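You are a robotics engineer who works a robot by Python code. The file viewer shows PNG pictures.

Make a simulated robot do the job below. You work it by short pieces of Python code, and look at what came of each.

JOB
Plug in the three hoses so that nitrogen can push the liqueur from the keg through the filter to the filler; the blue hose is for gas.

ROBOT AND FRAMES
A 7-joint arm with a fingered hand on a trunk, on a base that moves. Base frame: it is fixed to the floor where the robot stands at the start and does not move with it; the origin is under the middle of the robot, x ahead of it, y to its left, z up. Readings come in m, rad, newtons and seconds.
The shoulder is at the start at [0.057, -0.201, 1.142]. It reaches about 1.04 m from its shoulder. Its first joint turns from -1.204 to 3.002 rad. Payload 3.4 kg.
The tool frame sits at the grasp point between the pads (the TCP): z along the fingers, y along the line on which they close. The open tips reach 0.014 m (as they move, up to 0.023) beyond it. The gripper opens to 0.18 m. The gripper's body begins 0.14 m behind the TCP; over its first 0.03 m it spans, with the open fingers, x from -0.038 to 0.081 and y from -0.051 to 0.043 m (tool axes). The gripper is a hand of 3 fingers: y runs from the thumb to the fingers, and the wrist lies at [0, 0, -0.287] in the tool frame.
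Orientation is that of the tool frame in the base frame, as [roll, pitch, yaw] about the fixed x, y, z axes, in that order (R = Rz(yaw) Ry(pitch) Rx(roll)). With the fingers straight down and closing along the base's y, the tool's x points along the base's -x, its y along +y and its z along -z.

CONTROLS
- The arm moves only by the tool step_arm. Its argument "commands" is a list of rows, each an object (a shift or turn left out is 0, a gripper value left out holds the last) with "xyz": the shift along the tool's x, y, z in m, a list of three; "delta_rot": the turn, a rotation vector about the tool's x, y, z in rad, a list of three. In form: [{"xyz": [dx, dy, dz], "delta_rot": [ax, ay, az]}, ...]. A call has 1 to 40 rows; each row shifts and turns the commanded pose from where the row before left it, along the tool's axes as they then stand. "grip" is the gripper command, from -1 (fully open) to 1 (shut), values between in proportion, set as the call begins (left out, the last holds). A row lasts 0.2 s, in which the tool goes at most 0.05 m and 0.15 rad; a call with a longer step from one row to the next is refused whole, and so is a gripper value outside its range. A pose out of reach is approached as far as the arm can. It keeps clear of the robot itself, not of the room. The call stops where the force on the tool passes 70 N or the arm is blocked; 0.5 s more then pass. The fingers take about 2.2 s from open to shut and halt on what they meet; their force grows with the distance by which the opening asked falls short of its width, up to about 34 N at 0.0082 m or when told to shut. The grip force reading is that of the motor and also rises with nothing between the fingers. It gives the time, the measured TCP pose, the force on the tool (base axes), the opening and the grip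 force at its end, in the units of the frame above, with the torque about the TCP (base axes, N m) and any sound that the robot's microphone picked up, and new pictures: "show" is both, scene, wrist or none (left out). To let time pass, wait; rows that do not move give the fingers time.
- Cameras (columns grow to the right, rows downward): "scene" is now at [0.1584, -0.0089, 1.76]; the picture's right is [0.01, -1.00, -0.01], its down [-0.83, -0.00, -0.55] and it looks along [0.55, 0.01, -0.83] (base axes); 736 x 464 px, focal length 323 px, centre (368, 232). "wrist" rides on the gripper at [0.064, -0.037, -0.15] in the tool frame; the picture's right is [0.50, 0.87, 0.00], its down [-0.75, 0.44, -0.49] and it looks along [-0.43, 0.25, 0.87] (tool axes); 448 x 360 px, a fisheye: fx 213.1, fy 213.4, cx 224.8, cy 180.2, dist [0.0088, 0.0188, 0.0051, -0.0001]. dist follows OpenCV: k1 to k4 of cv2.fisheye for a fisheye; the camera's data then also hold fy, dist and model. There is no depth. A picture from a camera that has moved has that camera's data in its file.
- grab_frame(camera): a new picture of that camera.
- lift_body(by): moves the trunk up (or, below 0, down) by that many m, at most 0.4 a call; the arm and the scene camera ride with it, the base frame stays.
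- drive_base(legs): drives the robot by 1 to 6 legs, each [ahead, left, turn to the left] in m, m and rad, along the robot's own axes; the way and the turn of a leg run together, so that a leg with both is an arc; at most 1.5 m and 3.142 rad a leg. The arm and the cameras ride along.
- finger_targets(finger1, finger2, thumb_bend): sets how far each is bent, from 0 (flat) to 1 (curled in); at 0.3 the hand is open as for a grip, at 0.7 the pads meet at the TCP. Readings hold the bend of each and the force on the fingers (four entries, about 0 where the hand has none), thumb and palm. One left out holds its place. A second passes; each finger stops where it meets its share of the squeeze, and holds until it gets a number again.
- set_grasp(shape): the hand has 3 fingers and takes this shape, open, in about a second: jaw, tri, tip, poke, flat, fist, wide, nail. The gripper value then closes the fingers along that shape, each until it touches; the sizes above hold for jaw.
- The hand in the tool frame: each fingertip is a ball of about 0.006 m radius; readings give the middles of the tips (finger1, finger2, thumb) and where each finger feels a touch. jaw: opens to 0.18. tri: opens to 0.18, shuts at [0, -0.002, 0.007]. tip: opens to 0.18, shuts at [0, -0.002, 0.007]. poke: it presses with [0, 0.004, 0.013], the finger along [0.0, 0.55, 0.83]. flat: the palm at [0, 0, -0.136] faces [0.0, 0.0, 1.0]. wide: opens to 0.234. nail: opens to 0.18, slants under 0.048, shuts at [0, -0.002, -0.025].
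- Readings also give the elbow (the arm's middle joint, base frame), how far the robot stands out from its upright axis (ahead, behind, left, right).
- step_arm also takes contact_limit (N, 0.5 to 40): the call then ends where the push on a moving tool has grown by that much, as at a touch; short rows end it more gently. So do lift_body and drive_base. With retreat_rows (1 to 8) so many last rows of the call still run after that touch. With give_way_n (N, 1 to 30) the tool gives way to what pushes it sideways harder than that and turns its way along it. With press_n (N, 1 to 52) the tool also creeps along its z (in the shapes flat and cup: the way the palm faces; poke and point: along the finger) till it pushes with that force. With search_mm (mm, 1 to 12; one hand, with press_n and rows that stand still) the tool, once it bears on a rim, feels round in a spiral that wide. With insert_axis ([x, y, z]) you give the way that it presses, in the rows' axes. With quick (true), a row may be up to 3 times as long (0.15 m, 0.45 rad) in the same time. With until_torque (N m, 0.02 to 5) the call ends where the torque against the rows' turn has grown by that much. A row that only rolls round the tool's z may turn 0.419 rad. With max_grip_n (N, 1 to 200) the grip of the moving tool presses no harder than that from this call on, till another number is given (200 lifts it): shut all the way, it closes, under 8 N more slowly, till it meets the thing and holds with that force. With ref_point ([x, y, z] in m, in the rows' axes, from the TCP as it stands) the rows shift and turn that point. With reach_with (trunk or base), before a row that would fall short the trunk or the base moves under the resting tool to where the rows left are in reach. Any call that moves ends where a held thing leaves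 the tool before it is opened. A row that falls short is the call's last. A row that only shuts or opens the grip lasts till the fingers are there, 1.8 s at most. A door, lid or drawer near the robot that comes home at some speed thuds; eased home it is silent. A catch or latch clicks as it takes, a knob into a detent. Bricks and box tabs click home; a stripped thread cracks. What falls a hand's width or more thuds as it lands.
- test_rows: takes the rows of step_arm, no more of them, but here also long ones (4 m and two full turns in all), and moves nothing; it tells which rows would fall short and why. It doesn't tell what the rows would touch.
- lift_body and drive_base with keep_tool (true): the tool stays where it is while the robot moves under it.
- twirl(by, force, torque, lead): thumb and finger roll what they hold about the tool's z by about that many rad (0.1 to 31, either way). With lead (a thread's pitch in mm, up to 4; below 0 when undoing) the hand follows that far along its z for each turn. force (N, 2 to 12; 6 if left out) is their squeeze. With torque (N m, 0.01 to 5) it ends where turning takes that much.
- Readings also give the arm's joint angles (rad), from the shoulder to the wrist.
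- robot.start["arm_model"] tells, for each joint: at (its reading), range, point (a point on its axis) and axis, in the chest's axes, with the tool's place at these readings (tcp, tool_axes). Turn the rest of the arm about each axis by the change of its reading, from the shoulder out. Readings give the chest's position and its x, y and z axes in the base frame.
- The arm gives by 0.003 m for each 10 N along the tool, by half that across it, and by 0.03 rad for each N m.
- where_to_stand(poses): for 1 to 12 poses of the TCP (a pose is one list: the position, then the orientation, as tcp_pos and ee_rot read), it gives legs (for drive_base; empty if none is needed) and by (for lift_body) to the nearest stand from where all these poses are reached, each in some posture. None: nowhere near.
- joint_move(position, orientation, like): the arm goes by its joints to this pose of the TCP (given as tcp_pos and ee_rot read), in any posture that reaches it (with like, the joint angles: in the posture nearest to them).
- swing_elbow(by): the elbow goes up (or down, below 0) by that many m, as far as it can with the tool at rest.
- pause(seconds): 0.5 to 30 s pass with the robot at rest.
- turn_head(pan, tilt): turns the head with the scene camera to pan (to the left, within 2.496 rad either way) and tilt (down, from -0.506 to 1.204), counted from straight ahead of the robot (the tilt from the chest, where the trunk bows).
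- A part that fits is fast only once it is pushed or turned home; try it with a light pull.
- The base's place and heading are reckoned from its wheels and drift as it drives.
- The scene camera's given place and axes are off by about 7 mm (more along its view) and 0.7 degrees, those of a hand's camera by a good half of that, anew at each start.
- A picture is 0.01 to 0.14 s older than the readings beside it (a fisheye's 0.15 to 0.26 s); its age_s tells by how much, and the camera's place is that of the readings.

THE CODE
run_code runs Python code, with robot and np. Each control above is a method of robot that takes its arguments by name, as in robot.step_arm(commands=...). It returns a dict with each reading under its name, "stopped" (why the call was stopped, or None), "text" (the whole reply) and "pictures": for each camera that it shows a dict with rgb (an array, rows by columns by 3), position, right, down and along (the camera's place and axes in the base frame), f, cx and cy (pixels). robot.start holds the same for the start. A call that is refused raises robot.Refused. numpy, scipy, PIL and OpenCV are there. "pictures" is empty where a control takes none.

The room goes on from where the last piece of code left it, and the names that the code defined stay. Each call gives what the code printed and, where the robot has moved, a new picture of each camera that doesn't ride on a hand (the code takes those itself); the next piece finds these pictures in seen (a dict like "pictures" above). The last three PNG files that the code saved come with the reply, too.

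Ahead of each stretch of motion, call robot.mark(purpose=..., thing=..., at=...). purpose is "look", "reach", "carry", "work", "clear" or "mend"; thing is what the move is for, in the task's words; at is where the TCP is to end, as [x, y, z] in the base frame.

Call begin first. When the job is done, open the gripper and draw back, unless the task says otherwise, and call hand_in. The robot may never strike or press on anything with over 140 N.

Request:
begin()

```text
The code runs in /workdir/runs/start0.
t: 0.0
tcp_pos: [0.3504, -0.3655, 1.1872]
ee_rot: [3.141, 0.0, -3.141]
force: [0.1, -0.6, 0.9]
torque: [0.01, -0.01, 0.02]
finger_gap: 0.18
gripper_force: 0.1
shape: jaw
bend: [0.3, 0.3, 0.3]
finger forces: [0.1, 0.1, 0.1, 0.1, 0.1, 0.0]
fingertips: [[0.0829, 0.048, 0.0072], [-0.0824, 0.0473, 0.0078], [0.0004, -0.0966, 0.0072]]
joint angles: [0.332, 2.201, 0.22, 1.808, -0.846, 1.801, 1.899]
elbow: [0.0388, -0.5092, 1.3735]
trunk travel left (down, up): [-0.25, 0.292]
robot x, y, heading: [-0.0001, 0.002, 0.004]
stands out: [0.444, 0.255, 0.236, 0.598]
chest position: [0.0395, -0.0049, 1.1437]
chest axes: [[0.9921, 0.0007, -0.1255], [0.0, 1.0, 0.0054], [0.1255, -0.0053, 0.9921]]
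head pan, tilt: [0.007, 0.981]
at 0 s; pictures: scene
```

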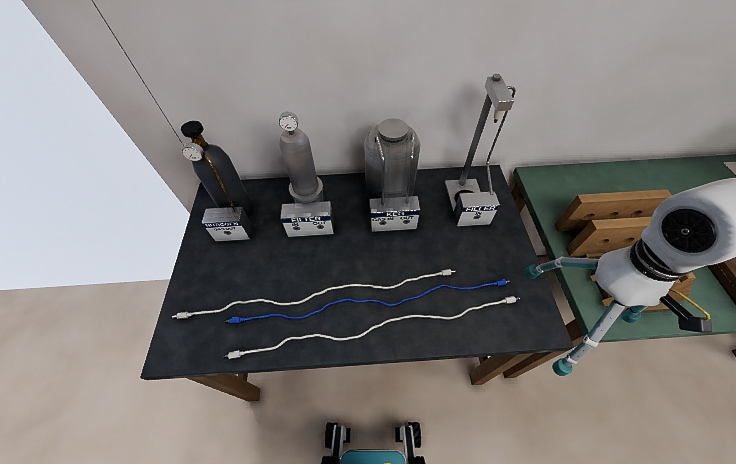

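```python
from PIL import Image
import os
print(robot.start.keys())
for k,v in robot.start.items():
    if k not in('pictures','text'): print(k,v)
p=robot.start['pictures']['scene']
print({k:v for k,v in p.items() if k!='rgb'})
im=Image.fromarray(p['rgb'])
im.crop((170,60,540,260)).resize((1480,800),Image.LANCZOS).save('a.png')
im.crop((150,240,550,390)).resize((1600,600),Image.LANCZOS).save('b.png')
r=robot.grab_frame(camera='wrist')
print(r.keys())
w=r['pictures']['wrist']
print({k:v for k,v in w.items() if k!='rgb'})
Image.fromarray(w['rgb']).resize((896,720),Image.LANCZOS).save('c.png')
```

```text
dict_keys(['stopped', 'text', 't', 'tcp_pos', 'ee_rot', 'force', 'torque', 'finger_gap', 'gripper_force', 'shape', 'bend', 'finger forces', 'fingertips', 'joint angles', 'elbow', 'trunk travel left (down, up)', 'robot x, y, heading', 'stands out', 'chest position', 'chest axes', 'head pan, tilt', 'pictures', 'arm_model'])
stopped None
t 0.0
tcp_pos [0.3504, -0.3655, 1.1872]
ee_rot [3.141, 0.0, -3.141]
force [0.1, -0.6, 0.9]
torque [0.01, -0.01, 0.02]
finger_gap 0.18
gripper_force 0.1
shape jaw
bend [0.3, 0.3, 0.3]
finger forces [0.1, 0.1, 0.1, 0.1, 0.1, 0.0]
fingertips [[0.0829, 0.048, 0.0072], [-0.0824, 0.0473, 0.0078], [0.0004, -0.0966, 0.0072]]
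joint angles [0.332, 2.201, 0.22, 1.808, -0.846, 1.801, 1.899]
elbow [0.0388, -0.5092, 1.3735]
trunk travel left (down, up) [-0.25, 0.292]
robot x, y, heading [-0.0001, 0.002, 0.004]
stands out [0.444, 0.255, 0.236, 0.598]
chest position [0.0395, -0.0049, 1.1437]
chest axes [[0.9921, 0.0007, -0.1255], [0.0, 1.0, 0.0054], [0.1255, -0.0053, 0.9921]]
head pan, tilt [0.007, 0.981]
arm_model {'at': [0.33074, 2.20121, 0.22009, 1.80746, -0.84631, 1.80118, 1.89857], 'range': [[-1.15192, 2.96706], [-0.40143, 2.56563], [-2.56563, 2.56563], [0.03491, 2.51327], [-2.86234, 2.86234], [-2.00713, 2.00713], [-3.00197, 3.00197]], 'point': [[0.0176, -0.1199, 0.001], [0.0176, -0.1948, 0.0014], [-0.0047, -0.2877, 0.0662], [-0.0289, -0.5003, 0.233], [0.0723, -0.4885, 0.2928], [0.2651, -0.3494, 0.3716], [0.272, -0.3499, 0.317]], 'axis': [[-0.0007, -1.0, 0.0053], [-0.9452, -0.0011, -0.3266], [-0.1931, -0.8047, 0.5615], [-0.4635, 0.5792, 0.6706], [0.886, 0.3158, 0.3396], [-0.3185, 0.9466, -0.0494], [0.1258, -0.0095, -0.992]], 'slides': [False, False, False, False, False, False, False], 'tcp': [0.3013, -0.3521, 0.0866], 'tool_axes': [[-0.9921, -0.0003, -0.1258], [0.0009, 1.0, -0.0094], [0.1258, -0.0095, -0.992]]}
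{'position': array([ 0.1584, -0.0089,  1.76  ]), 'right': array([ 0.0072, -1.    , -0.0054]), 'down': array([-0.8321, -0.003 , -0.5546]), 'along': array([ 0.5546,  0.0085, -0.8321]), 'f': 322.7, 'cx': 368.0, 'cy': 232.0, 'age_s': 0.045}
dict_keys(['stopped', 'text', 'taken', 'pictures'])
{'position': array([ 0.2882, -0.4008,  1.3368]), 'right': array([-0.5007,  0.8657,  0.0013]), 'down': array([0.754 , 0.4353, 0.4919]), 'along': array([ 0.4253,  0.2473, -0.8706]), 'f': 213.1, 'cx': 224.8, 'cy': 180.2, 'fy': 213.4, 'dist': array([ 0.0088,  0.0188,  0.0051, -0.0001]), 'model': 'fisheye', 'age_s': 0.221}
at 0 s; pictures: a.png, b.png, c.png
```

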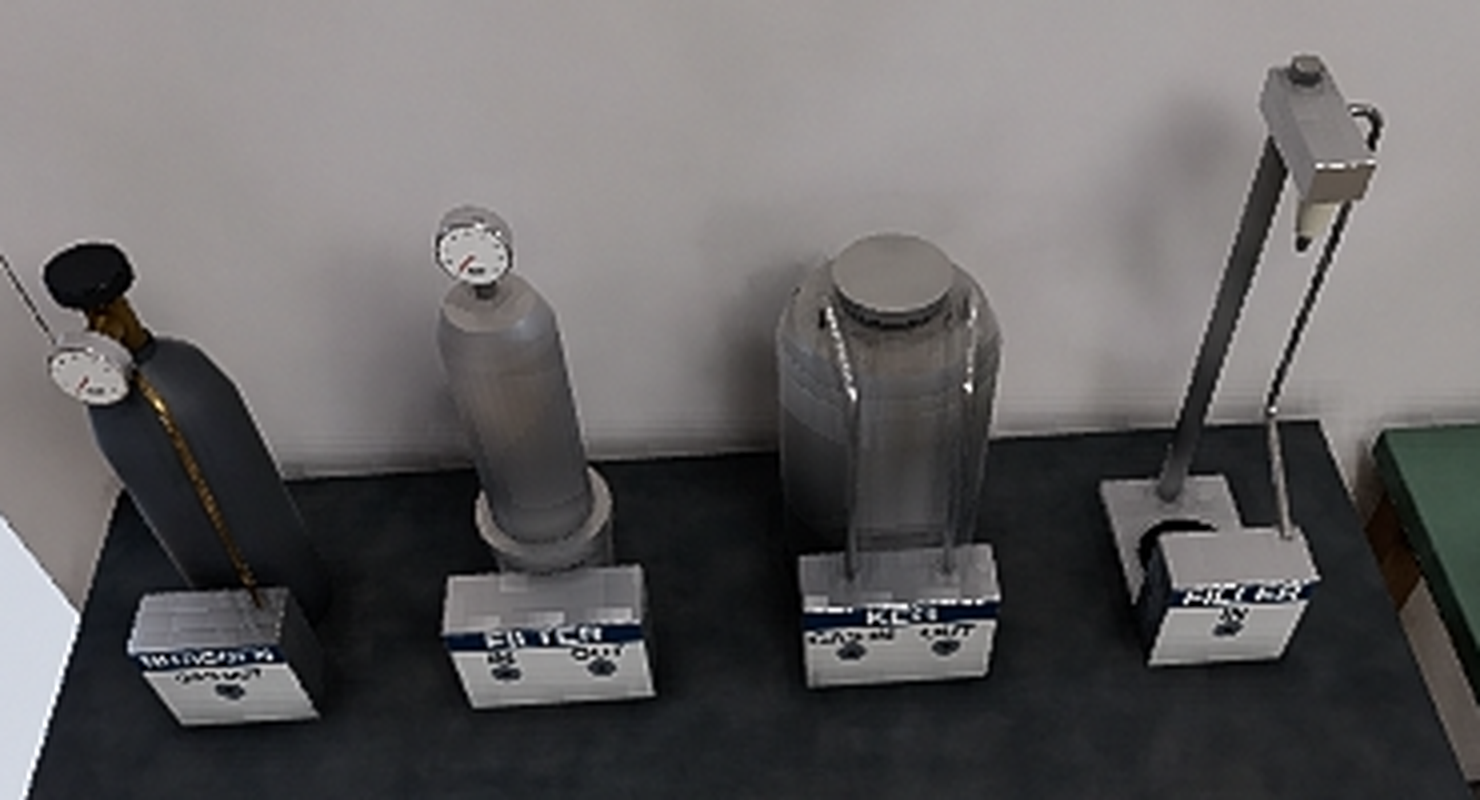

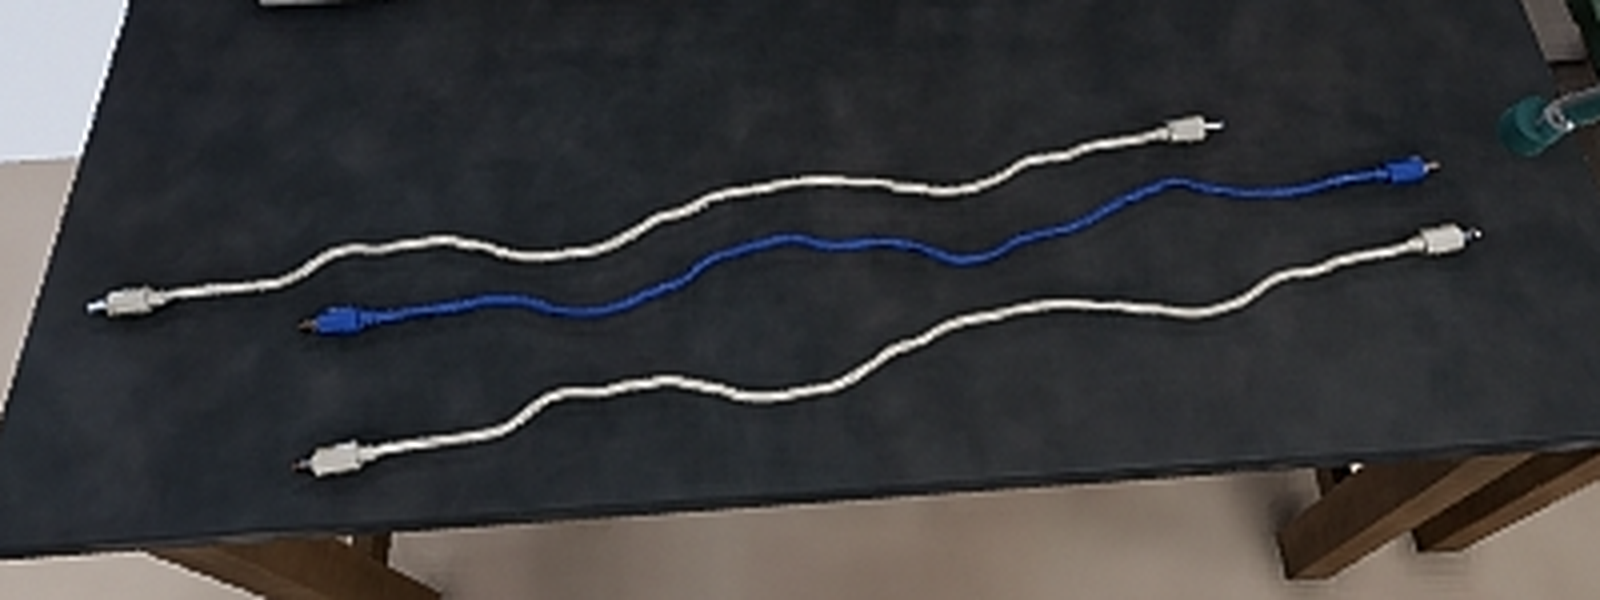

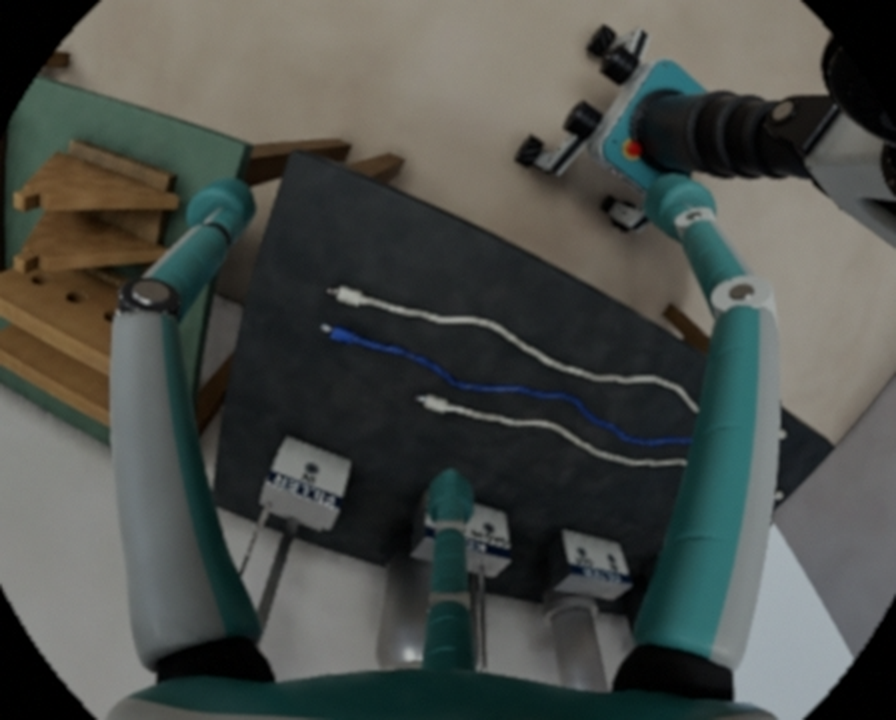

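```python
import cv2, numpy as np
from scipy.spatial.transform import Rotation as Rot
np.set_printoptions(precision=4,suppress=True)
def ray(c,u,v):
    if c.get('model')=='fisheye':
        K=np.array([[c['f'],0,c['cx']],[0,c['fy'],c['cy']],[0,0,1]])
        x,y=(u-c['cx'])/c['f'],(v-c['cy'])/c['fy']
        td=np.hypot(x,y); t=td; k=c['dist']
        for i in range(20):
            f=t*(1+k[0]*t**2+k[1]*t**4+k[2]*t**6+k[3]*t**8)-td
            df=1+3*k[0]*t**2+5*k[1]*t**4+7*k[2]*t**6+9*k[3]*t**8
            t-=f/df
        s=np.sin(t)/max(td,1e-9)
        d=np.array([x*s,y*s,np.cos(t)])
    else:
        d=np.array([(u-c['cx'])/c['f'],(v-c['cy'])/c['f'],1])
    d=d[0]*np.array(c['right'])+d[1]*np.array(c['down'])+d[2]*np.array(c['along'])
    return np.array(c['position']),d/np.linalg.norm(d)
def proj(c,P):
    q=np.array(P)-c['position']
    x,y,z=q@c['right'],q@c['down'],q@c['along']
    if c.get('model')=='fisheye':
        r=np.hypot(x,y);t=np.arctan2(r,z);k=c['dist']
        td=t*(1+k[0]*t**2+k[1]*t**4+k[2]*t**6+k[3]*t**8)
        return np.array([c['cx']+c['f']*td*x/r,c['cy']+c['fy']*td*y/r])
    return np.array([c['cx']+c['f']*x/z,c['cy']+c['f']*y/z])
def tri(obs):
    A=np.zeros((3,3));b=np.zeros(3);rs=[]
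    for c,u,v in obs:
        o,d=ray(c,u,v);M=np.eye(3)-np.outer(d,d);A+=M;b+=M@o;rs.append((o,M))
    P=np.linalg.solve(A,b)
    return P,np.array([np.linalg.norm(M@(P-o)) for o,M in rs])
def onz(c,u,v,z):
    o,d=ray(c,u,v);return o+d*(z-o[2])/d[2]
S0=p;W0=w
def sa(x,y): return (170+x/4-0.5,60+y/4-0.5)
def sb(x,y): return (150+x/4-0.5,240+y/4-0.5)
def wc(x,y): return (x/2-.5,y/2-.5)
for n,s,ww in [('Bright',sb(1443,239),wc(349,296)),('blue',sb(1406,170),wc(340,334)),('Aright',sb(1187,129),wc(435,404)),('fillerin',sa(1226,628),wc(313,468)),('filtIN',sa(506,672),wc(613,560)),('filtOUT',sa(602,666),wc(581,551)),('corner',(573,348),wc(291,152)),('cornerL',(141,377),wc(833,446))]:
    print(n,*tri([(S0,*s),(W0,*ww)]))
```

```text
Bright [ 0.5152 -0.4186  0.8556] [0.0085 0.0085]
blue [ 0.5769 -0.4087  0.8415] [0.0086 0.0086]
Aright [ 0.6113 -0.2449  0.8415] [0.0086 0.0086]
fillerin [ 0.8073 -0.3624  0.8663] [0.0108 0.0108]
filtIN [0.753  0.2396 0.8795] [0.008 0.008]
filtOUT [0.7658 0.1632 0.8687] [0.0088 0.0088]
corner [ 0.3795 -0.5496  0.8694] [0.0027 0.0027]
cornerL [0.3053 0.6107 0.8179] [0.0067 0.0067]
at 0 s; pictures: none, as the robot has not moved
```

```python
def stack(cam,n=6):
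    ims=[robot.grab_frame(camera=cam)['pictures'][cam] for i in range(n)]
    c=dict(ims[-1]); c['rgb']=np.mean([i['rgb'].astype(float) for i in ims],0)
    return c
def crop(c,box,s,name,gamma=1.0,pts=None,grid=False):
    a=np.clip(255*(c['rgb']/255.)**gamma,0,255).astype(np.uint8)
    im=Image.fromarray(a).crop(box).resize((int((box[2]-box[0])*s),int((box[3]-box[1])*s)),Image.BICUBIC)
    a=np.array(im)
    if pts is not None:
        for q in pts:
            x,y=(q[0]+.5-box[0])*s,(q[1]+.5-box[1])*s
            cv2.drawMarker(a,(int(round(x)),int(round(y))),(255,0,0),cv2.MARKER_CROSS,10,1)
    if name: Image.fromarray(a).save(name)
    return a
S0=stack('scene');W0=stack('wrist')
def pose(r): return np.array(r['tcp_pos']),Rot.from_euler('xyz',r['ee_rot']).as_matrix()
P,R=pose(robot.start)
tips=[P+R@np.array(t) for t in robot.start['fingertips']]
crop(S0,(500,170,736,400),5,'a.png',0.7,[proj(S0,t) for t in tips])
crop(W0,(0,0,448,360),3,'b.png',0.7,[proj(W0,t) for t in tips])
crop(S0,(425,255,535,315),12,'c.png',0.8)
print(robot.start['text'])
```

```text
t: 0.0
tcp_pos: [0.3504, -0.3655, 1.1872]
ee_rot: [3.141, 0.0, -3.141]
force: [0.1, -0.6, 0.9]
torque: [0.01, -0.01, 0.02]
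finger_gap: 0.18
gripper_force: 0.1
shape: jaw
bend: [0.3, 0.3, 0.3]
finger forces: [0.1, 0.1, 0.1, 0.1, 0.1, 0.0]
fingertips: [[0.0829, 0.048, 0.0072], [-0.0824, 0.0473, 0.0078], [0.0004, -0.0966, 0.0072]]
joint angles: [0.332, 2.201, 0.22, 1.808, -0.846, 1.801, 1.899]
elbow: [0.0388, -0.5092, 1.3735]
trunk travel left (down, up): [-0.25, 0.292]
robot x, y, heading: [-0.0001, 0.002, 0.004]
stands out: [0.444, 0.255, 0.236, 0.598]
chest position: [0.0395, -0.0049, 1.1437]
chest axes: [[0.9921, 0.0007, -0.1255], [0.0, 1.0, 0.0054], [0.1255, -0.0053, 0.9921]]
head pan, tilt: [0.007, 0.981]
at 0 s; pictures: a.png, b.png, c.png
```

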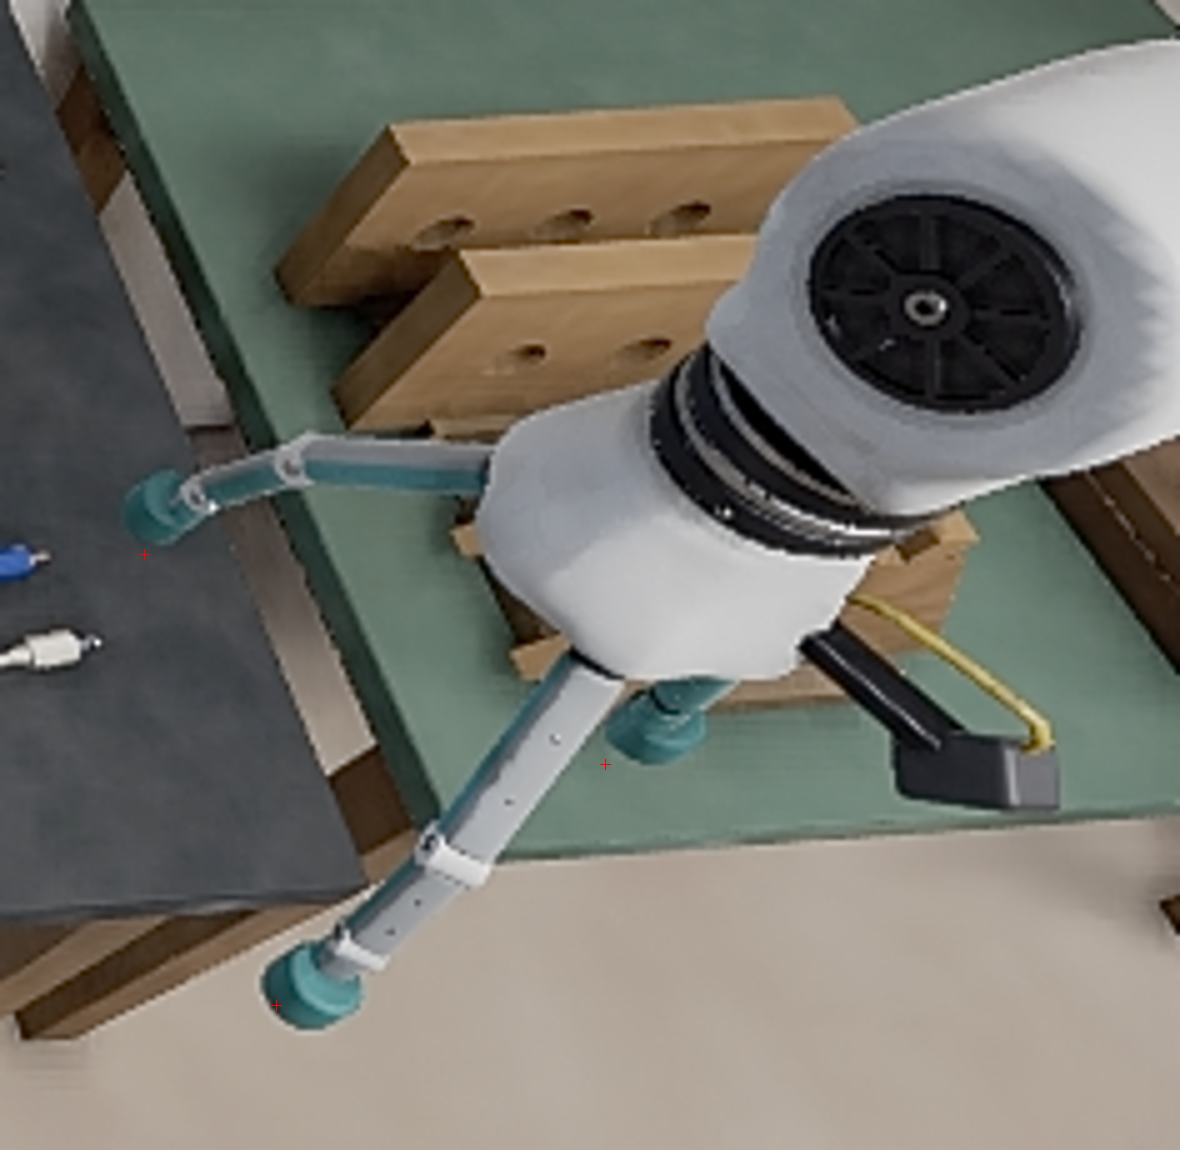

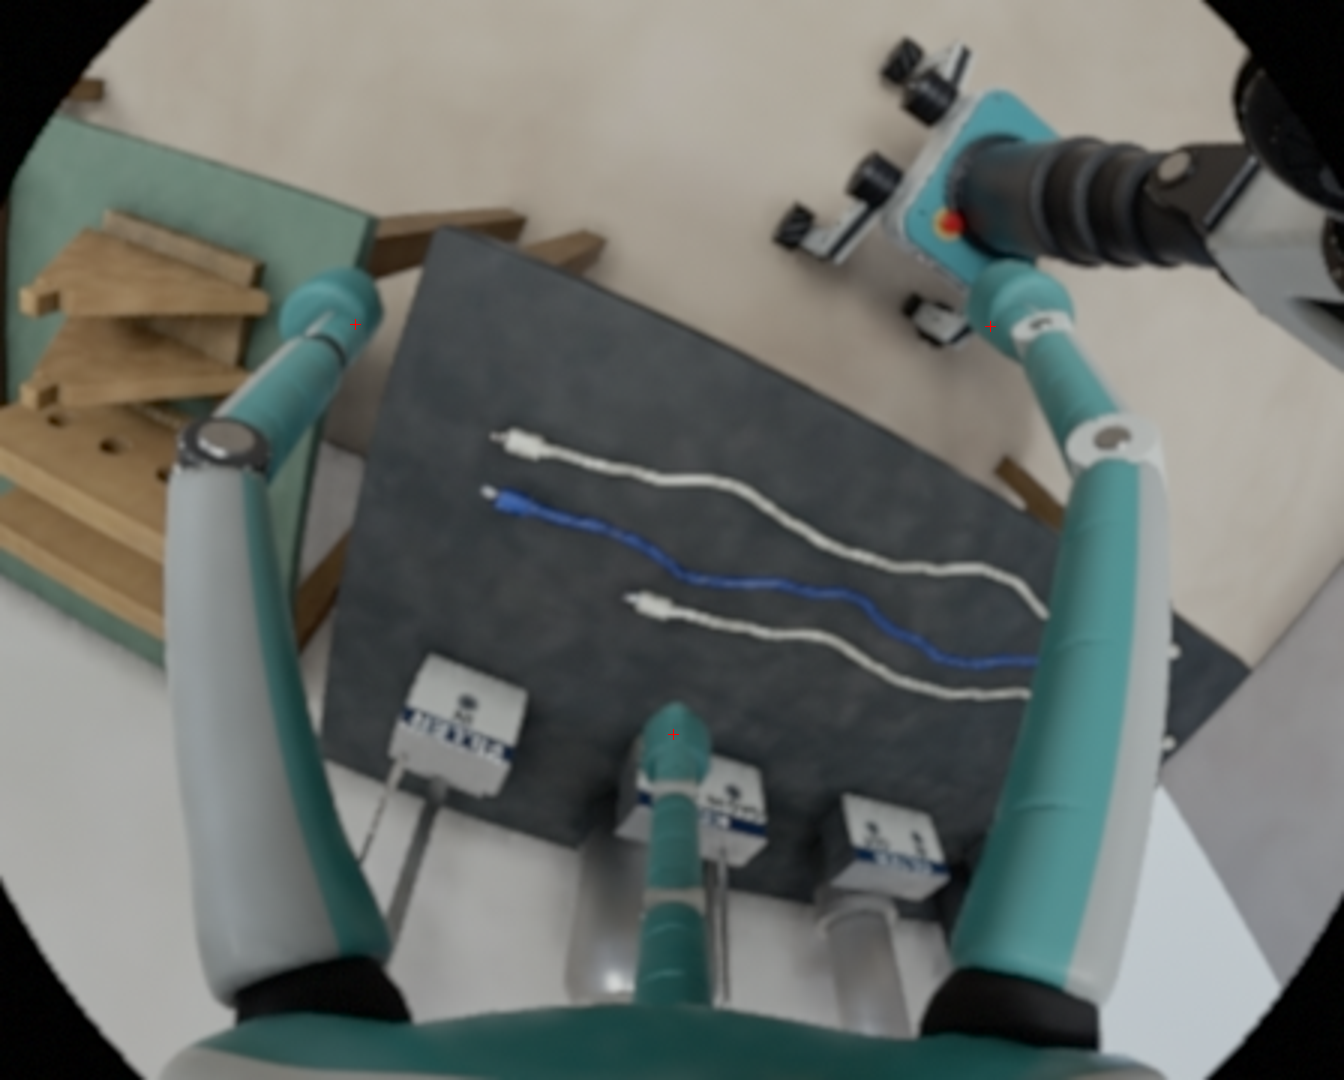

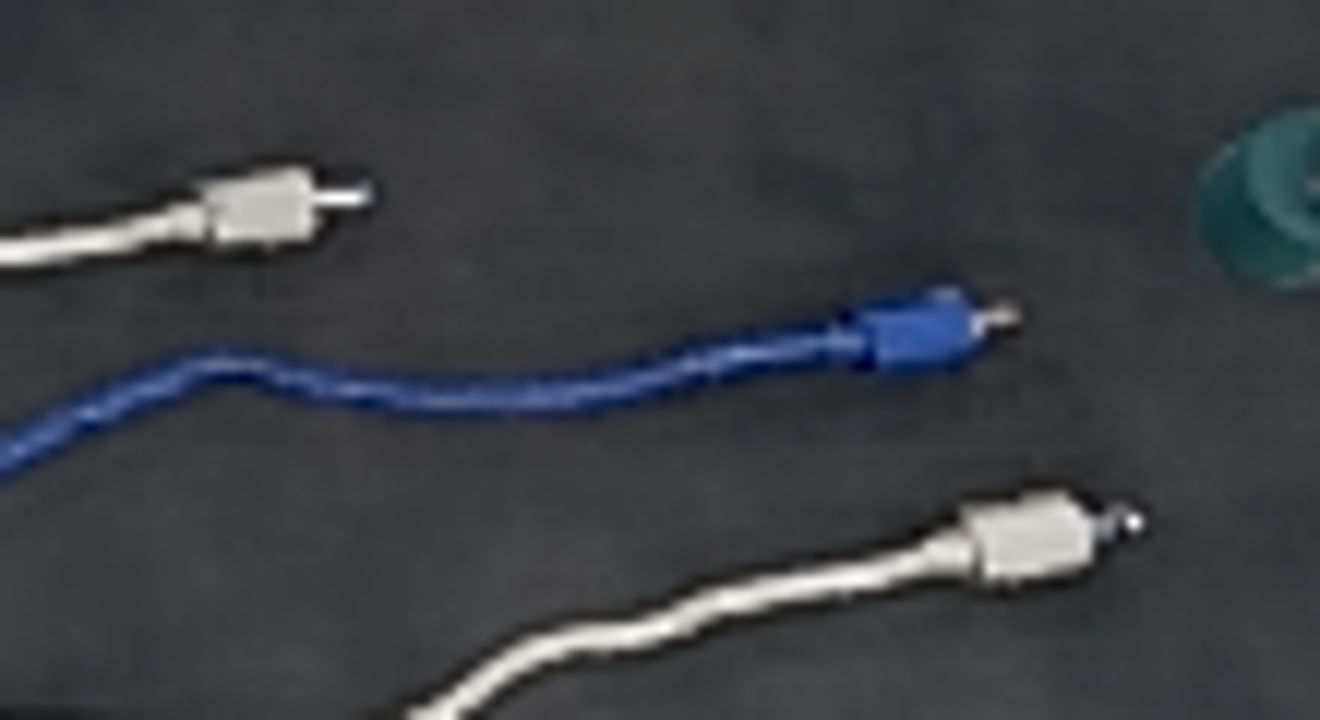

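```python
from scipy.optimize import least_squares
def adj(c,x):
    # x: rotation (cam axes) 3, translation (cam axes) 3
    Rc=np.array([c['right'],c['down'],c['along']]).T
    U,_,Vt=np.linalg.svd(Rc);Rc=U@Vt
    R2=Rc@Rot.from_rotvec(x[:3]).as_matrix()
    d=dict(c);d['position']=np.array(c['position'])+Rc@x[3:6];d['right'],d['down'],d['along']=R2.T
    return d
def w3(x,y): return (x/3-.5,y/3-.5)
def s12(x,y): return (425+x/12-.5,255+y/12-.5)
pairs=[('Br',s12(1030,538),w3(523,444),'p'),('blr',s12(918,332),w3(513,502),'p'),('Ar',s12(260,207),w3(652,605),'p'),
('fillerin',sa(1226,628),w3(467,703),'q'),('filtIN',sa(506,672),w3(918,838),'q'),('filtOUT',sa(602,666),w3(872,829),'q'),('gasin',sa(851,651),w3(733,793),'q'),
('c1',(500+366/5-.5,170+885/5-.5),w3(438,228),'t'),('c2',(140,377),w3(1253,668),'t'),('fbl',sa(1147,664),w3(528,690),'t'),('fbr',sa(1280,657),w3(432,655),'t'),('flbr',sa(656,696),w3(844,795),'t')]
def res(x):
    s=adj(S0,x[:6]);w=adj(W0,x[6:12]);zt,zq=x[12:14];r=[]
    for i,(n,a,b,k) in enumerate(pairs):
        Pq=np.r_[x[14+2*i:16+2*i],{'p':zt+.008,'q':zq,'t':zt}[k]]
        r+=list((proj(s,Pq)-a)/.6)+list((proj(w,Pq)-b)/.6)
    r+=list(x[:3]/.008)+list(x[3:6]/.005)+list(x[6:9]/.005)+list(x[9:12]/.003)
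    return np.array(r)
x0=np.r_[np.zeros(12),.83,.87,np.concatenate([onz(S0,*a,.84)[:2] for n,a,b,k in pairs])]
sol=least_squares(res,x0);x=sol.x
print(x[:14],np.abs(sol.fun).max())
for i,pp in enumerate(pairs):print(pp[0],x[14+2*i:16+2*i])
XS=x[:6].copy();XW=x[6:12].copy();ZT=x[12];ZQ=x[13]
Sc=adj(S0,XS)
for n,q in [('Al',sb(128,302)),('Al tip',sb(88,307)),('bll',sb(338,320)),('bll tip',sb(300,326)),('Bl',sb(336,459)),('Bl tip',sb(293,467))]:print(n,onz(Sc,*q,ZT+.008))
for n,q in [('N2',sa(230,691)),('kegout',sa(946,646))]:print(n,onz(Sc,*q,ZQ))
for n,q in [('N2bl',sa(180,726)),('N2br',sa(320,717)),('fl',sa(471,708)),('fr',sa(656,696)),('kl',sa(807,688)),('kr',sa(989,676))]:print(n,onz(Sc,*q,ZT))
b=onz(Sc,*sa(656,696),ZT)
for h in(.08,.09,.1,.11,.12):print(h,(proj(Sc,b+[0,0,h])+.5-[170,60])*4)
```

```text
[-0.0072 -0.0078  0.0032 -0.0014  0.0051 -0.      0.0006 -0.0022  0.0012
 -0.0012  0.0014 -0.0004  0.813   0.8592] 1.355220815452327
Br [ 0.5238 -0.4219]
blr [ 0.5804 -0.4067]
Ar [ 0.6161 -0.2407]
fillerin [ 0.8068 -0.3603]
filtIN [0.7616 0.2535]
filtOUT [0.7687 0.1725]
gasin [ 0.7838 -0.0383]
c1 [ 0.3882 -0.5688]
c2 [0.2999 0.6278]
fbl [ 0.7988 -0.3014]
fbr [ 0.8081 -0.4181]
flbr [0.7682 0.1323]
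Al [0.4713 0.5665 0.821 ]
Al tip [0.4674 0.5953 0.821 ]
bll [0.4583 0.4051 0.821 ]
bll tip [0.4537 0.4323 0.821 ]
Bl [0.3598 0.3831 0.821 ]
Bl tip [0.3543 0.4119 0.821 ]
N2 [0.7424 0.4825 0.8592]
kegout [ 0.788  -0.1188  0.8592]
N2bl [0.7364 0.5423 0.813 ]
N2br [0.7456 0.4223 0.813 ]
fl [0.7549 0.292  0.813 ]
fr [0.7674 0.1314 0.813 ]
kl [ 0.7757 -0.0005  0.813 ]
kr [ 0.7883 -0.1604  0.813 ]
0.08 [645.97   642.9918]
0.09 [644.6266 635.8922]
0.1 [643.2618 628.6789]
0.11 [641.8749 621.3492]
0.12 [640.4654 613.9003]
at 0 s; pictures: none, as the robot has not moved
```

```python
AM=robot.start['arm_model']
lo,hi=np.array(AM['range']).T
def fk_chest(q,links=False):
    Rr=np.eye(3);t=np.zeros(3);pts=[]
    for i in range(7):
        a=np.array(AM['axis'][i]);a=a/np.linalg.norm(a);pt=np.array(AM['point'][i])
        pts.append(Rr@pt+t)
        Ri=Rot.from_rotvec(a*(q[i]-AM['at'][i])).as_matrix()
        t=Rr@(pt-Ri@pt)+t;Rr=Rr@Ri
    Pp=Rr@np.array(AM['tcp'])+t;Rt=Rr@np.array(AM['tool_axes']).T
    return (Pp,Rt,np.array(pts)) if links else (Pp,Rt)
def chest(r): return np.array(r['chest position']),np.array(r['chest axes']).T
def fk(q,ch):
    Pp,Rt,pts=fk_chest(q,True);return ch[0]+ch[1]@Pp,ch[1]@Rt,ch[0]+pts@ch[1].T
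print(fk(robot.start['joint angles'],chest(robot.start)))
def ik(P,R,ch,q0):
    def f(q):
        a,b,_=fk(q,ch)
        return np.r_[(a-P)*10,Rot.from_matrix(b@R.T).as_rotvec()*3,0.02*(q-q0)]
    s=least_squares(f,np.clip(q0,lo+.051,hi-.051),bounds=(lo+.05,hi-.05))
    return s.x,np.linalg.norm(s.fun[:6])
def Rtool(yaw,tilt):
    # plug points along heading yaw; fingers lean forward by tilt
    R0=np.array([[-1,0,0],[0,1,0],[0,0,-1.]])
    return Rot.from_euler('z',yaw).as_matrix()@Rot.from_euler('y',-tilt).as_matrix()@R0
def eul(R): return Rot.from_matrix(R).as_euler('xyz')
TI=np.radians(35);YF=0.078
print(Rtool(0,TI))
z=ZT+.008
G={'Al':([.471,.566,z],1.70),'fin':([.742,.252,ZQ],YF),'Ar':([.616,-.241,z],-1.42),'kout':([.768,-.12,ZQ],YF),
'bl':([.458,.405,z],1.72),'n2':([.722,.481,ZQ],YF),'br':([.580,-.407,z],-1.42),'kin':([.764,-.04,ZQ],YF),
'Bl':([.360,.383,z],1.75),'fout':([.749,.171,ZQ],YF),'Br':([.524,-.422,z],-1.40),'fill':([.787,-.362,ZQ],YF)}
poses=[list(v[0])+list(eul(Rtool(v[1],TI))) for v in G.values()]
print(robot.where_to_stand(poses=[[float(a) for a in q] for q in poses])['text'])
q0=np.array(robot.start['joint angles'])
for bx,by,bz in [(0,0,0),(.1,.2,0),(.1,.3,0),(.1,.2,.1),(.05,.25,0.0)]:
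    ch=chest(robot.start);ch=(ch[0]+[bx,by,bz],ch[1]);print(bx,by,bz)
    for n,v in G.items():
        q,e=ik(np.array(v[0]),Rtool(v[1],TI),ch,q0)
        print('  ',n,q.round(2),round(e,3),fk(q,ch)[2][3].round(2))
```

```text
(array([ 0.3491, -0.3571,  1.1901]), array([[-1.    , -0.0003,  0.0013],
       [-0.0004,  1.0001, -0.0038],
       [-0.0013, -0.0037, -1.    ]]), array([[ 0.0571, -0.1248,  1.1418],
       [ 0.0571, -0.1997,  1.1418],
       [ 0.0431, -0.293 ,  1.2084],
       [ 0.0398, -0.5065,  1.3757],
       [ 0.1476, -0.4949,  1.4225],
       [ 0.3487, -0.356 ,  1.4774],
       [ 0.3488, -0.3562,  1.4224]]))
[[-0.8192  0.      0.5736]
 [ 0.      1.      0.    ]
 [-0.5736  0.     -0.8192]]
legs: [[0.15, 0.15, 0.0]]
by: -0.1
0 0 0
   Al [-1.1   2.52  1.07  2.38  1.12 -0.25 -1.17] 4.275 [ 0.37 -0.4   1.24]
   fin [-1.1   2.52  1.17  1.82 -1.87  0.63  2.78] 2.685 [ 0.37 -0.4   1.24]
   Ar [-0.9   2.52  0.48  1.31 -1.    1.07  2.95] 2.041 [ 0.35 -0.41  1.28]
   kout [-1.1   2.52  1.    1.52 -1.78  0.77  2.54] 0.22 [ 0.37 -0.4   1.24]
   bl [-1.1   2.52  0.93  2.09 -0.76  0.24  0.58] 2.917 [ 0.37 -0.4   1.23]
   n2 [-1.1   2.52  1.23  1.9  -1.84  0.52  2.81] 4.475 [ 0.37 -0.4   1.24]
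   br [-0.69  2.52  0.04  1.45 -0.92  0.85  2.95] 1.374 [ 0.31 -0.42  1.33]
   kin [-1.1   2.52  1.06  1.62 -1.83  0.77  2.63] 0.688 [ 0.37 -0.4   1.24]
   Bl [-1.1   2.52  0.96  2.19 -0.99  0.26  0.82] 2.669 [ 0.37 -0.4   1.24]
   fout [-1.1   2.52  1.15  1.78 -1.87  0.68  2.76] 2.095 [ 0.37 -0.4   1.24]
   Br [-0.53  2.52 -0.16  1.66 -0.9   0.7   2.95] 1.355 [ 0.27 -0.43  1.37]
   fill [-0.91  2.37  0.45  1.31 -1.02  0.43  1.7 ] 0.0 [ 0.32 -0.46  1.26]
0.1 0.2 0
   Al [-1.1   2.52  0.96  2.18 -1.04  0.27  0.9 ] 2.514 [ 0.47 -0.2   1.24]
   fin [-1.1   2.52  1.17  1.94 -1.98  0.92  2.94] 0.924 [ 0.47 -0.2   1.24]
   Ar [-0.52  2.52 -0.21  1.66 -0.9   0.68  2.95] 1.305 [ 0.37 -0.23  1.37]
   kout [-0.68  2.23  0.42  1.77 -1.65  0.51  2.33] 0.001 [ 0.35 -0.3   1.29]
   bl [-1.1   2.52  0.92  2.18 -1.17  0.35  0.98] 1.125 [ 0.47 -0.2   1.23]
   n2 [-1.1   2.52  1.23  2.   -1.93  0.72  2.95] 2.629 [ 0.47 -0.2   1.24]
   br [-0.51  2.52 -0.48  1.62 -0.93  0.49  2.95] 0.647 [ 0.36 -0.24  1.37]
   kin [-0.77  2.35  0.58  1.84 -1.82  0.62  2.64] 0.001 [ 0.39 -0.26  1.3 ]
   Bl [-1.1   2.52  0.95  2.35 -1.47  0.37  1.33] 1.019 [ 0.47 -0.2   1.23]
   fout [-1.1   2.52  1.13  1.9  -1.99  0.98  2.92] 0.366 [ 0.47 -0.2   1.24]
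   Br [-0.41  2.52 -0.63  1.75 -0.99  0.37  2.95] 0.62 [ 0.33 -0.24  1.39]
   fill [ 0.74  1.18 -0.33  1.26 -1.82  1.17  1.31] 0.0 [ 0.27 -0.35  1.03]
0.1 0.3 0
   Al [-1.1   2.52  0.94  2.17 -1.12  0.32  0.96] 1.644 [ 0.47 -0.1   1.23]
   fin [-1.1   2.52  1.12  1.91 -2.    1.01  2.94] 0.219 [ 0.47 -0.1   1.24]
   Ar [-0.55  2.52 -0.32  1.58 -0.92  0.61  2.95] 0.887 [ 0.37 -0.13  1.36]
   kout [-0.6   2.07  0.27  1.64 -1.36  0.47  1.84] 0.0 [ 0.31 -0.23  1.26]
   bl [-1.1   2.52  0.87  2.16 -1.21  0.4   0.99] 0.297 [ 0.47 -0.11  1.23]
   n2 [-1.1   2.52  1.21  1.99 -1.94  0.82  2.95] 1.848 [ 0.47 -0.1   1.24]
   br [-0.61  2.52 -0.57  1.5  -0.91  0.39  2.95] 0.219 [ 0.38 -0.14  1.35]
   kin [-0.65  2.19  0.38  1.76 -1.61  0.5   2.25] 0.001 [ 0.34 -0.21  1.29]
   Bl [-1.1   2.52  0.91  2.39 -1.64  0.43  1.47] 0.209 [ 0.47 -0.1   1.23]
   fout [-0.9   2.52  0.82  1.9  -1.94  0.81  2.93] 0.001 [ 0.45 -0.11  1.29]
   Br [ 2.63  1.8  -2.45  1.71 -2.34  1.53  2.95] 0.004 [ 0.14 -0.28  1.07]
   fill [ 0.88  1.15 -0.36  0.9  -1.75  1.19  0.98] 0.001 [ 0.29 -0.25  1.04]
0.1 0.2 0.1
   Al [-1.1   2.52  0.82  2.46  0.89 -0.25 -1.09] 2.852 [ 0.47 -0.21  1.33]
   fin [-1.1   2.52  0.97  1.91 -2.02  0.71  2.95] 1.29 [ 0.47 -0.2   1.34]
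   Ar [-0.78  2.52 -0.2   1.6  -0.81  0.46  2.95] 1.36 [ 0.42 -0.23  1.41]
   kout [-0.99  2.21  0.59  1.71 -1.97  0.48  2.55] 0.001 [ 0.39 -0.3   1.33]
   bl [-1.1   2.52  0.68  2.46  0.83 -0.25 -1.13] 1.526 [ 0.47 -0.21  1.33]
   n2 [-1.1   2.52  1.08  1.99 -1.96  0.6   2.95] 2.946 [ 0.47 -0.2   1.34]
   br [-0.8   2.52 -0.45  1.55 -0.8   0.28  2.95] 0.692 [ 0.42 -0.24  1.4 ]
   kin [-1.06  2.33  0.72  1.79 -2.12  0.63  2.82] 0.001 [ 0.43 -0.26  1.32]
   Bl [-1.1   2.52  0.71  2.31 -1.44  0.2   1.12] 1.513 [ 0.47 -0.21  1.33]
   fout [-1.1   2.52  0.92  1.87 -2.05  0.74  2.95] 0.761 [ 0.47 -0.2   1.33]
   Br [-0.75  2.52 -0.6   1.68 -0.83  0.12  2.95] 0.657 [ 0.4  -0.24  1.42]
   fill [ 0.61  1.12 -0.36  1.18 -1.81  0.98  1.24] 0.0 [ 0.27 -0.34  1.1 ]
0.05 0.25 0.0
   Al [-1.1   2.52  0.93  2.11 -0.95  0.29  0.78] 2.101 [ 0.42 -0.15  1.23]
   fin [-1.1   2.52  1.12  1.81 -1.94  0.88  2.83] 0.697 [ 0.42 -0.15  1.24]
   Ar [-0.65  2.52 -0.12  1.45 -0.92  0.76  2.95] 1.038 [ 0.35 -0.18  1.34]
   kout [-0.74  2.26  0.35  1.55 -1.27  0.41  1.91] 0.0 [ 0.32 -0.24  1.28]
   bl [-1.1   2.52  0.87  2.08 -1.02  0.39  0.78] 0.735 [ 0.42 -0.16  1.23]
   n2 [-1.1   2.52  1.2   1.92 -1.92  0.72  2.89] 2.333 [ 0.42 -0.15  1.24]
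   br [-0.65  2.52 -0.4   1.42 -0.9   0.54  2.95] 0.381 [ 0.34 -0.19  1.34]
   kin [-0.76  2.4   0.42  1.63 -1.5   0.44  2.3 ] 0.001 [ 0.35 -0.2   1.31]
   Bl [-1.1   2.52  0.9   2.26 -1.35  0.39  1.15] 0.546 [ 0.42 -0.15  1.23]
   fout [-1.1   2.52  1.07  1.74 -1.93  0.91  2.78] 0.175 [ 0.42 -0.15  1.24]
   Br [-0.55  2.52 -0.55  1.57 -0.94  0.4   2.95] 0.364 [ 0.32 -0.19  1.36]
   fill [ 1.01  1.04 -0.44  0.89 -1.87  1.19  1.07] 0.001 [ 0.28 -0.28  1.03]
at 0 s; pictures: scene
```

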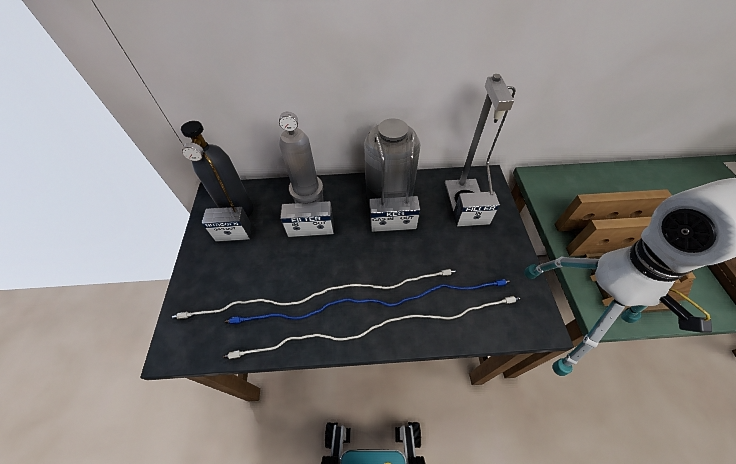

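```python
import time
AX=np.array(AM['axis']);AX/=np.linalg.norm(AX,axis=1)[:,None];PT=np.array(AM['point']);AT=np.array(AM['at'])
TA=np.array(AM['tool_axes']).T;U,_,Vt=np.linalg.svd(TA);TA=U@Vt
def rod(a,t):
    K=np.array([[0,-a[2],a[1]],[a[2],0,-a[0]],[-a[1],a[0],0]]);return np.eye(3)+np.sin(t)*K+(1-np.cos(t))*K@K
def fkj(q,ch):
    Rr=ch[1].copy();t=ch[0].copy();pts=[];axs=[]
    for i in range(7):
        pts.append(Rr@PT[i]+t);axs.append(Rr@AX[i])
        Ri=rod(AX[i],q[i]-AT[i]);t=Rr@(PT[i]-Ri@PT[i])+t;Rr=Rr@Ri
    Pp=Rr@np.array(AM['tcp'])+t;pts=np.array(pts);axs=np.array(axs)
    J=np.vstack([np.cross(axs,Pp-pts).T,axs.T])
    return Pp,Rr@TA,pts,J
def ik2(P,R,ch,q,n=60,m=.03):
    q=q.copy()
    for i in range(n):
        a,b,pts,J=fkj(q,ch)
        e=np.r_[P-a,.3*cv2.Rodrigues(R@b.T)[0].ravel()]
        if np.linalg.norm(e)<3e-4:break
        J=J.copy();J[3:]*=.3
        dq=J.T@np.linalg.solve(J@J.T+4e-4*np.eye(6),e)
        dq*=min(1,.5/np.abs(dq).max())
        q=np.clip(q+dq,lo+m,hi-m)
    return q,np.linalg.norm(e),pts
rng=np.random.default_rng(0)
def sols(P,R,ch,N=40):
    out=[]
    for k in range(N):
        q,e,pts=ik2(P,R,ch,lo+(hi-lo)*rng.random(7),40)
        if e<1e-3: out.append((min((q-lo).min(),(hi-q).min()),q,pts[3]))
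    return sorted(out,key=lambda a:-a[0])
t=time.time()
ch0=chest(robot.start)
ch=(ch0[0]+[.1,.25,-.05],ch0[1])
for n in ['Al','fin','n2','Ar','Br','fill']:
    v=G[n];s=sols(np.array(v[0]),Rtool(v[1],TI),ch,60)
    print(n,len(s))
    for a in s[:8]:print('   ',round(a[0],2),a[1].round(2),a[2].round(2))
print(time.time()-t)
```

```text
Al 17
    0.49 [ 1.58  0.09 -1.55  1.7  -1.62  0.99  1.46] [0.54 0.05 1.05]
    0.49 [ 1.6   0.09 -1.57  1.7  -1.61  0.96  1.46] [0.54 0.05 1.06]
    0.48 [ 1.72  0.08 -1.7   1.7  -1.5   0.83  1.46] [0.54 0.05 1.1 ]
    0.46 [ 1.34  0.06 -1.31  1.71 -1.81  1.24  1.42] [0.52 0.06 0.97]
    0.41 [ 2.02  0.01 -2.02  1.72 -1.13  0.5   1.33] [0.53 0.08 1.2 ]
    0.38 [ 2.14 -0.02 -2.07  2.09  1.39 -0.36 -1.03] [0.51 0.08 1.24]
    0.36 [ 1.06 -0.04 -1.03  1.72 -2.05  1.53  1.31] [0.48 0.09 0.88]
    0.32 [ 2.2  -0.08 -2.24  1.78 -0.63  0.27  0.97] [0.5  0.11 1.26]
fin 16
    0.36 [ 1.94  0.51 -1.93  2.15  0.98 -1.28  0.14] [ 0.5  -0.11  1.17]
    0.36 [ 2.09  0.47 -2.09  2.16  1.02 -1.15  0.22] [ 0.49 -0.1   1.21]
    0.29 [ 1.37  0.48 -1.33  2.13  0.75 -1.72 -0.18] [ 0.5  -0.1   0.98]
    0.22 [ 1.64  0.51 -1.4   1.83 -2.15  1.5   2.78] [ 0.51 -0.11  1.08]
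    0.2 [ 1.69  0.52 -1.47  1.82 -2.12  1.46  2.8 ] [ 0.51 -0.11  1.09]
    0.19 [ 1.21  0.39 -0.87  1.87 -2.48  1.82  2.47] [ 0.49 -0.07  0.94]
    0.18 [ 1.73  0.51 -1.52  1.82 -2.1   1.43  2.82] [ 0.51 -0.11  1.11]
    0.17 [ 1.2   0.41 -1.15  2.11  0.63 -1.83 -0.32] [ 0.48 -0.07  0.93]
n2 14
    0.35 [ 1.77 -0.05 -1.73  1.72  1.02 -1.49  0.19] [0.54 0.1  1.12]
    0.35 [ 1.8  -0.05 -1.76  1.72  1.04 -1.46  0.21] [0.54 0.1  1.13]
    0.34 [ 1.58 -0.06 -1.55  1.7   0.85 -1.66  0.06] [0.54 0.1  1.05]
    0.32 [ 1.54 -0.06 -1.52  1.69  0.81 -1.69  0.04] [0.53 0.11 1.03]
    0.31 [ 2.01 -0.09 -1.94  1.73  1.2  -1.26  0.3 ] [0.52 0.12 1.2 ]
    0.24 [ 1.44 -0.09 -1.43  1.68  0.7  -1.77 -0.05] [0.53 0.12 1.  ]
    0.2 [ 1.35 -0.13 -1.06  1.45 -2.63  1.81  2.65] [0.52 0.13 0.98]
    0.19 [ 1.35 -0.11 -1.36  1.66  0.61 -1.82 -0.12] [0.52 0.13 0.97]
Ar 26
    0.4 [-0.66  2.17  0.49  1.82 -1.8   1.41 -2.57] [ 0.34 -0.26  1.23]
    0.32 [-0.83  1.99  0.66  2.19  1.16 -1.61  0.86] [ 0.32 -0.29  1.17]
    0.32 [-0.7   2.07  0.48  2.19  1.2  -1.51  0.9 ] [ 0.32 -0.28  1.21]
    0.32 [-0.67  2.1   0.44  2.19  1.22 -1.48  0.91] [ 0.32 -0.28  1.22]
    0.17 [ 1.73  1.26 -1.8   2.18  1.03 -1.84  0.75] [ 0.3  -0.31  1.09]
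    0.17 [ 1.66  1.23 -1.53  1.85 -2.14  1.84 -2.76] [ 0.31 -0.3   1.09]
    0.16 [-1.    1.94  0.86  2.19  1.12 -1.7   0.82] [ 0.31 -0.3   1.14]
    0.14 [ 1.57  1.23 -1.41  1.85 -2.17  1.87 -2.78] [ 0.31 -0.3   1.08]
Br 27
    0.37 [ 2.09  1.72 -2.14  2.14  0.84 -1.63  0.29] [ 0.14 -0.33  1.06]
    0.37 [ 1.32  1.71 -1.44  2.14  0.9  -1.54  0.36] [ 0.14 -0.34  1.1 ]
    0.36 [ 0.45  1.83 -0.71  2.15  0.98 -1.36  0.48] [ 0.15 -0.33  1.17]
    0.36 [ 0.43  1.84 -0.69  2.15  0.99 -1.35  0.48] [ 0.16 -0.33  1.18]
    0.36 [ 0.97 -0.04  1.13  2.14  2.3   1.63  1.3 ] [0.45 0.04 0.85]
    0.36 [ 0.32  1.89 -0.63  2.16  1.01 -1.29  0.51] [ 0.16 -0.32  1.2 ]
    0.35 [ 0.12  2.04 -0.55  2.16  1.05 -1.13  0.6 ] [ 0.19 -0.3   1.25]
    0.3 [ 2.59  0.3   2.26  2.    0.   -0.03  2.19] [ 0.4  -0.09  1.36]
fill 39
    0.94 [ 1.29  1.33 -1.05  1.1  -1.5   1.07  1.19] [ 0.27 -0.32  1.06]
    0.91 [ 1.2   1.32 -0.91  1.1  -1.54  1.1   1.19] [ 0.27 -0.32  1.05]
    0.88 [ 1.79  1.39 -1.68  1.52  1.55 -0.94 -1.51] [ 0.26 -0.32  1.1 ]
    0.87 [ 1.09  1.29 -0.75  1.1  -1.6   1.14  1.19] [ 0.28 -0.31  1.04]
    0.82 [ 1.8   1.36 -1.74  1.11 -1.29  0.94  1.16] [ 0.27 -0.32  1.1 ]
    0.72 [ 0.8   1.19 -0.35  1.51  1.24 -1.29 -1.58] [ 0.28 -0.3   0.99]
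    0.59 [-0.57  1.92  0.41  1.51  1.86 -0.68 -1.56] [ 0.27 -0.31  1.18]
    0.58 [ 1.97  1.35 -1.99  1.12 -1.21  0.9   1.15] [ 0.27 -0.32  1.11]
8.626262187957764
at 0 s; pictures: none, as the robot has not moved
```

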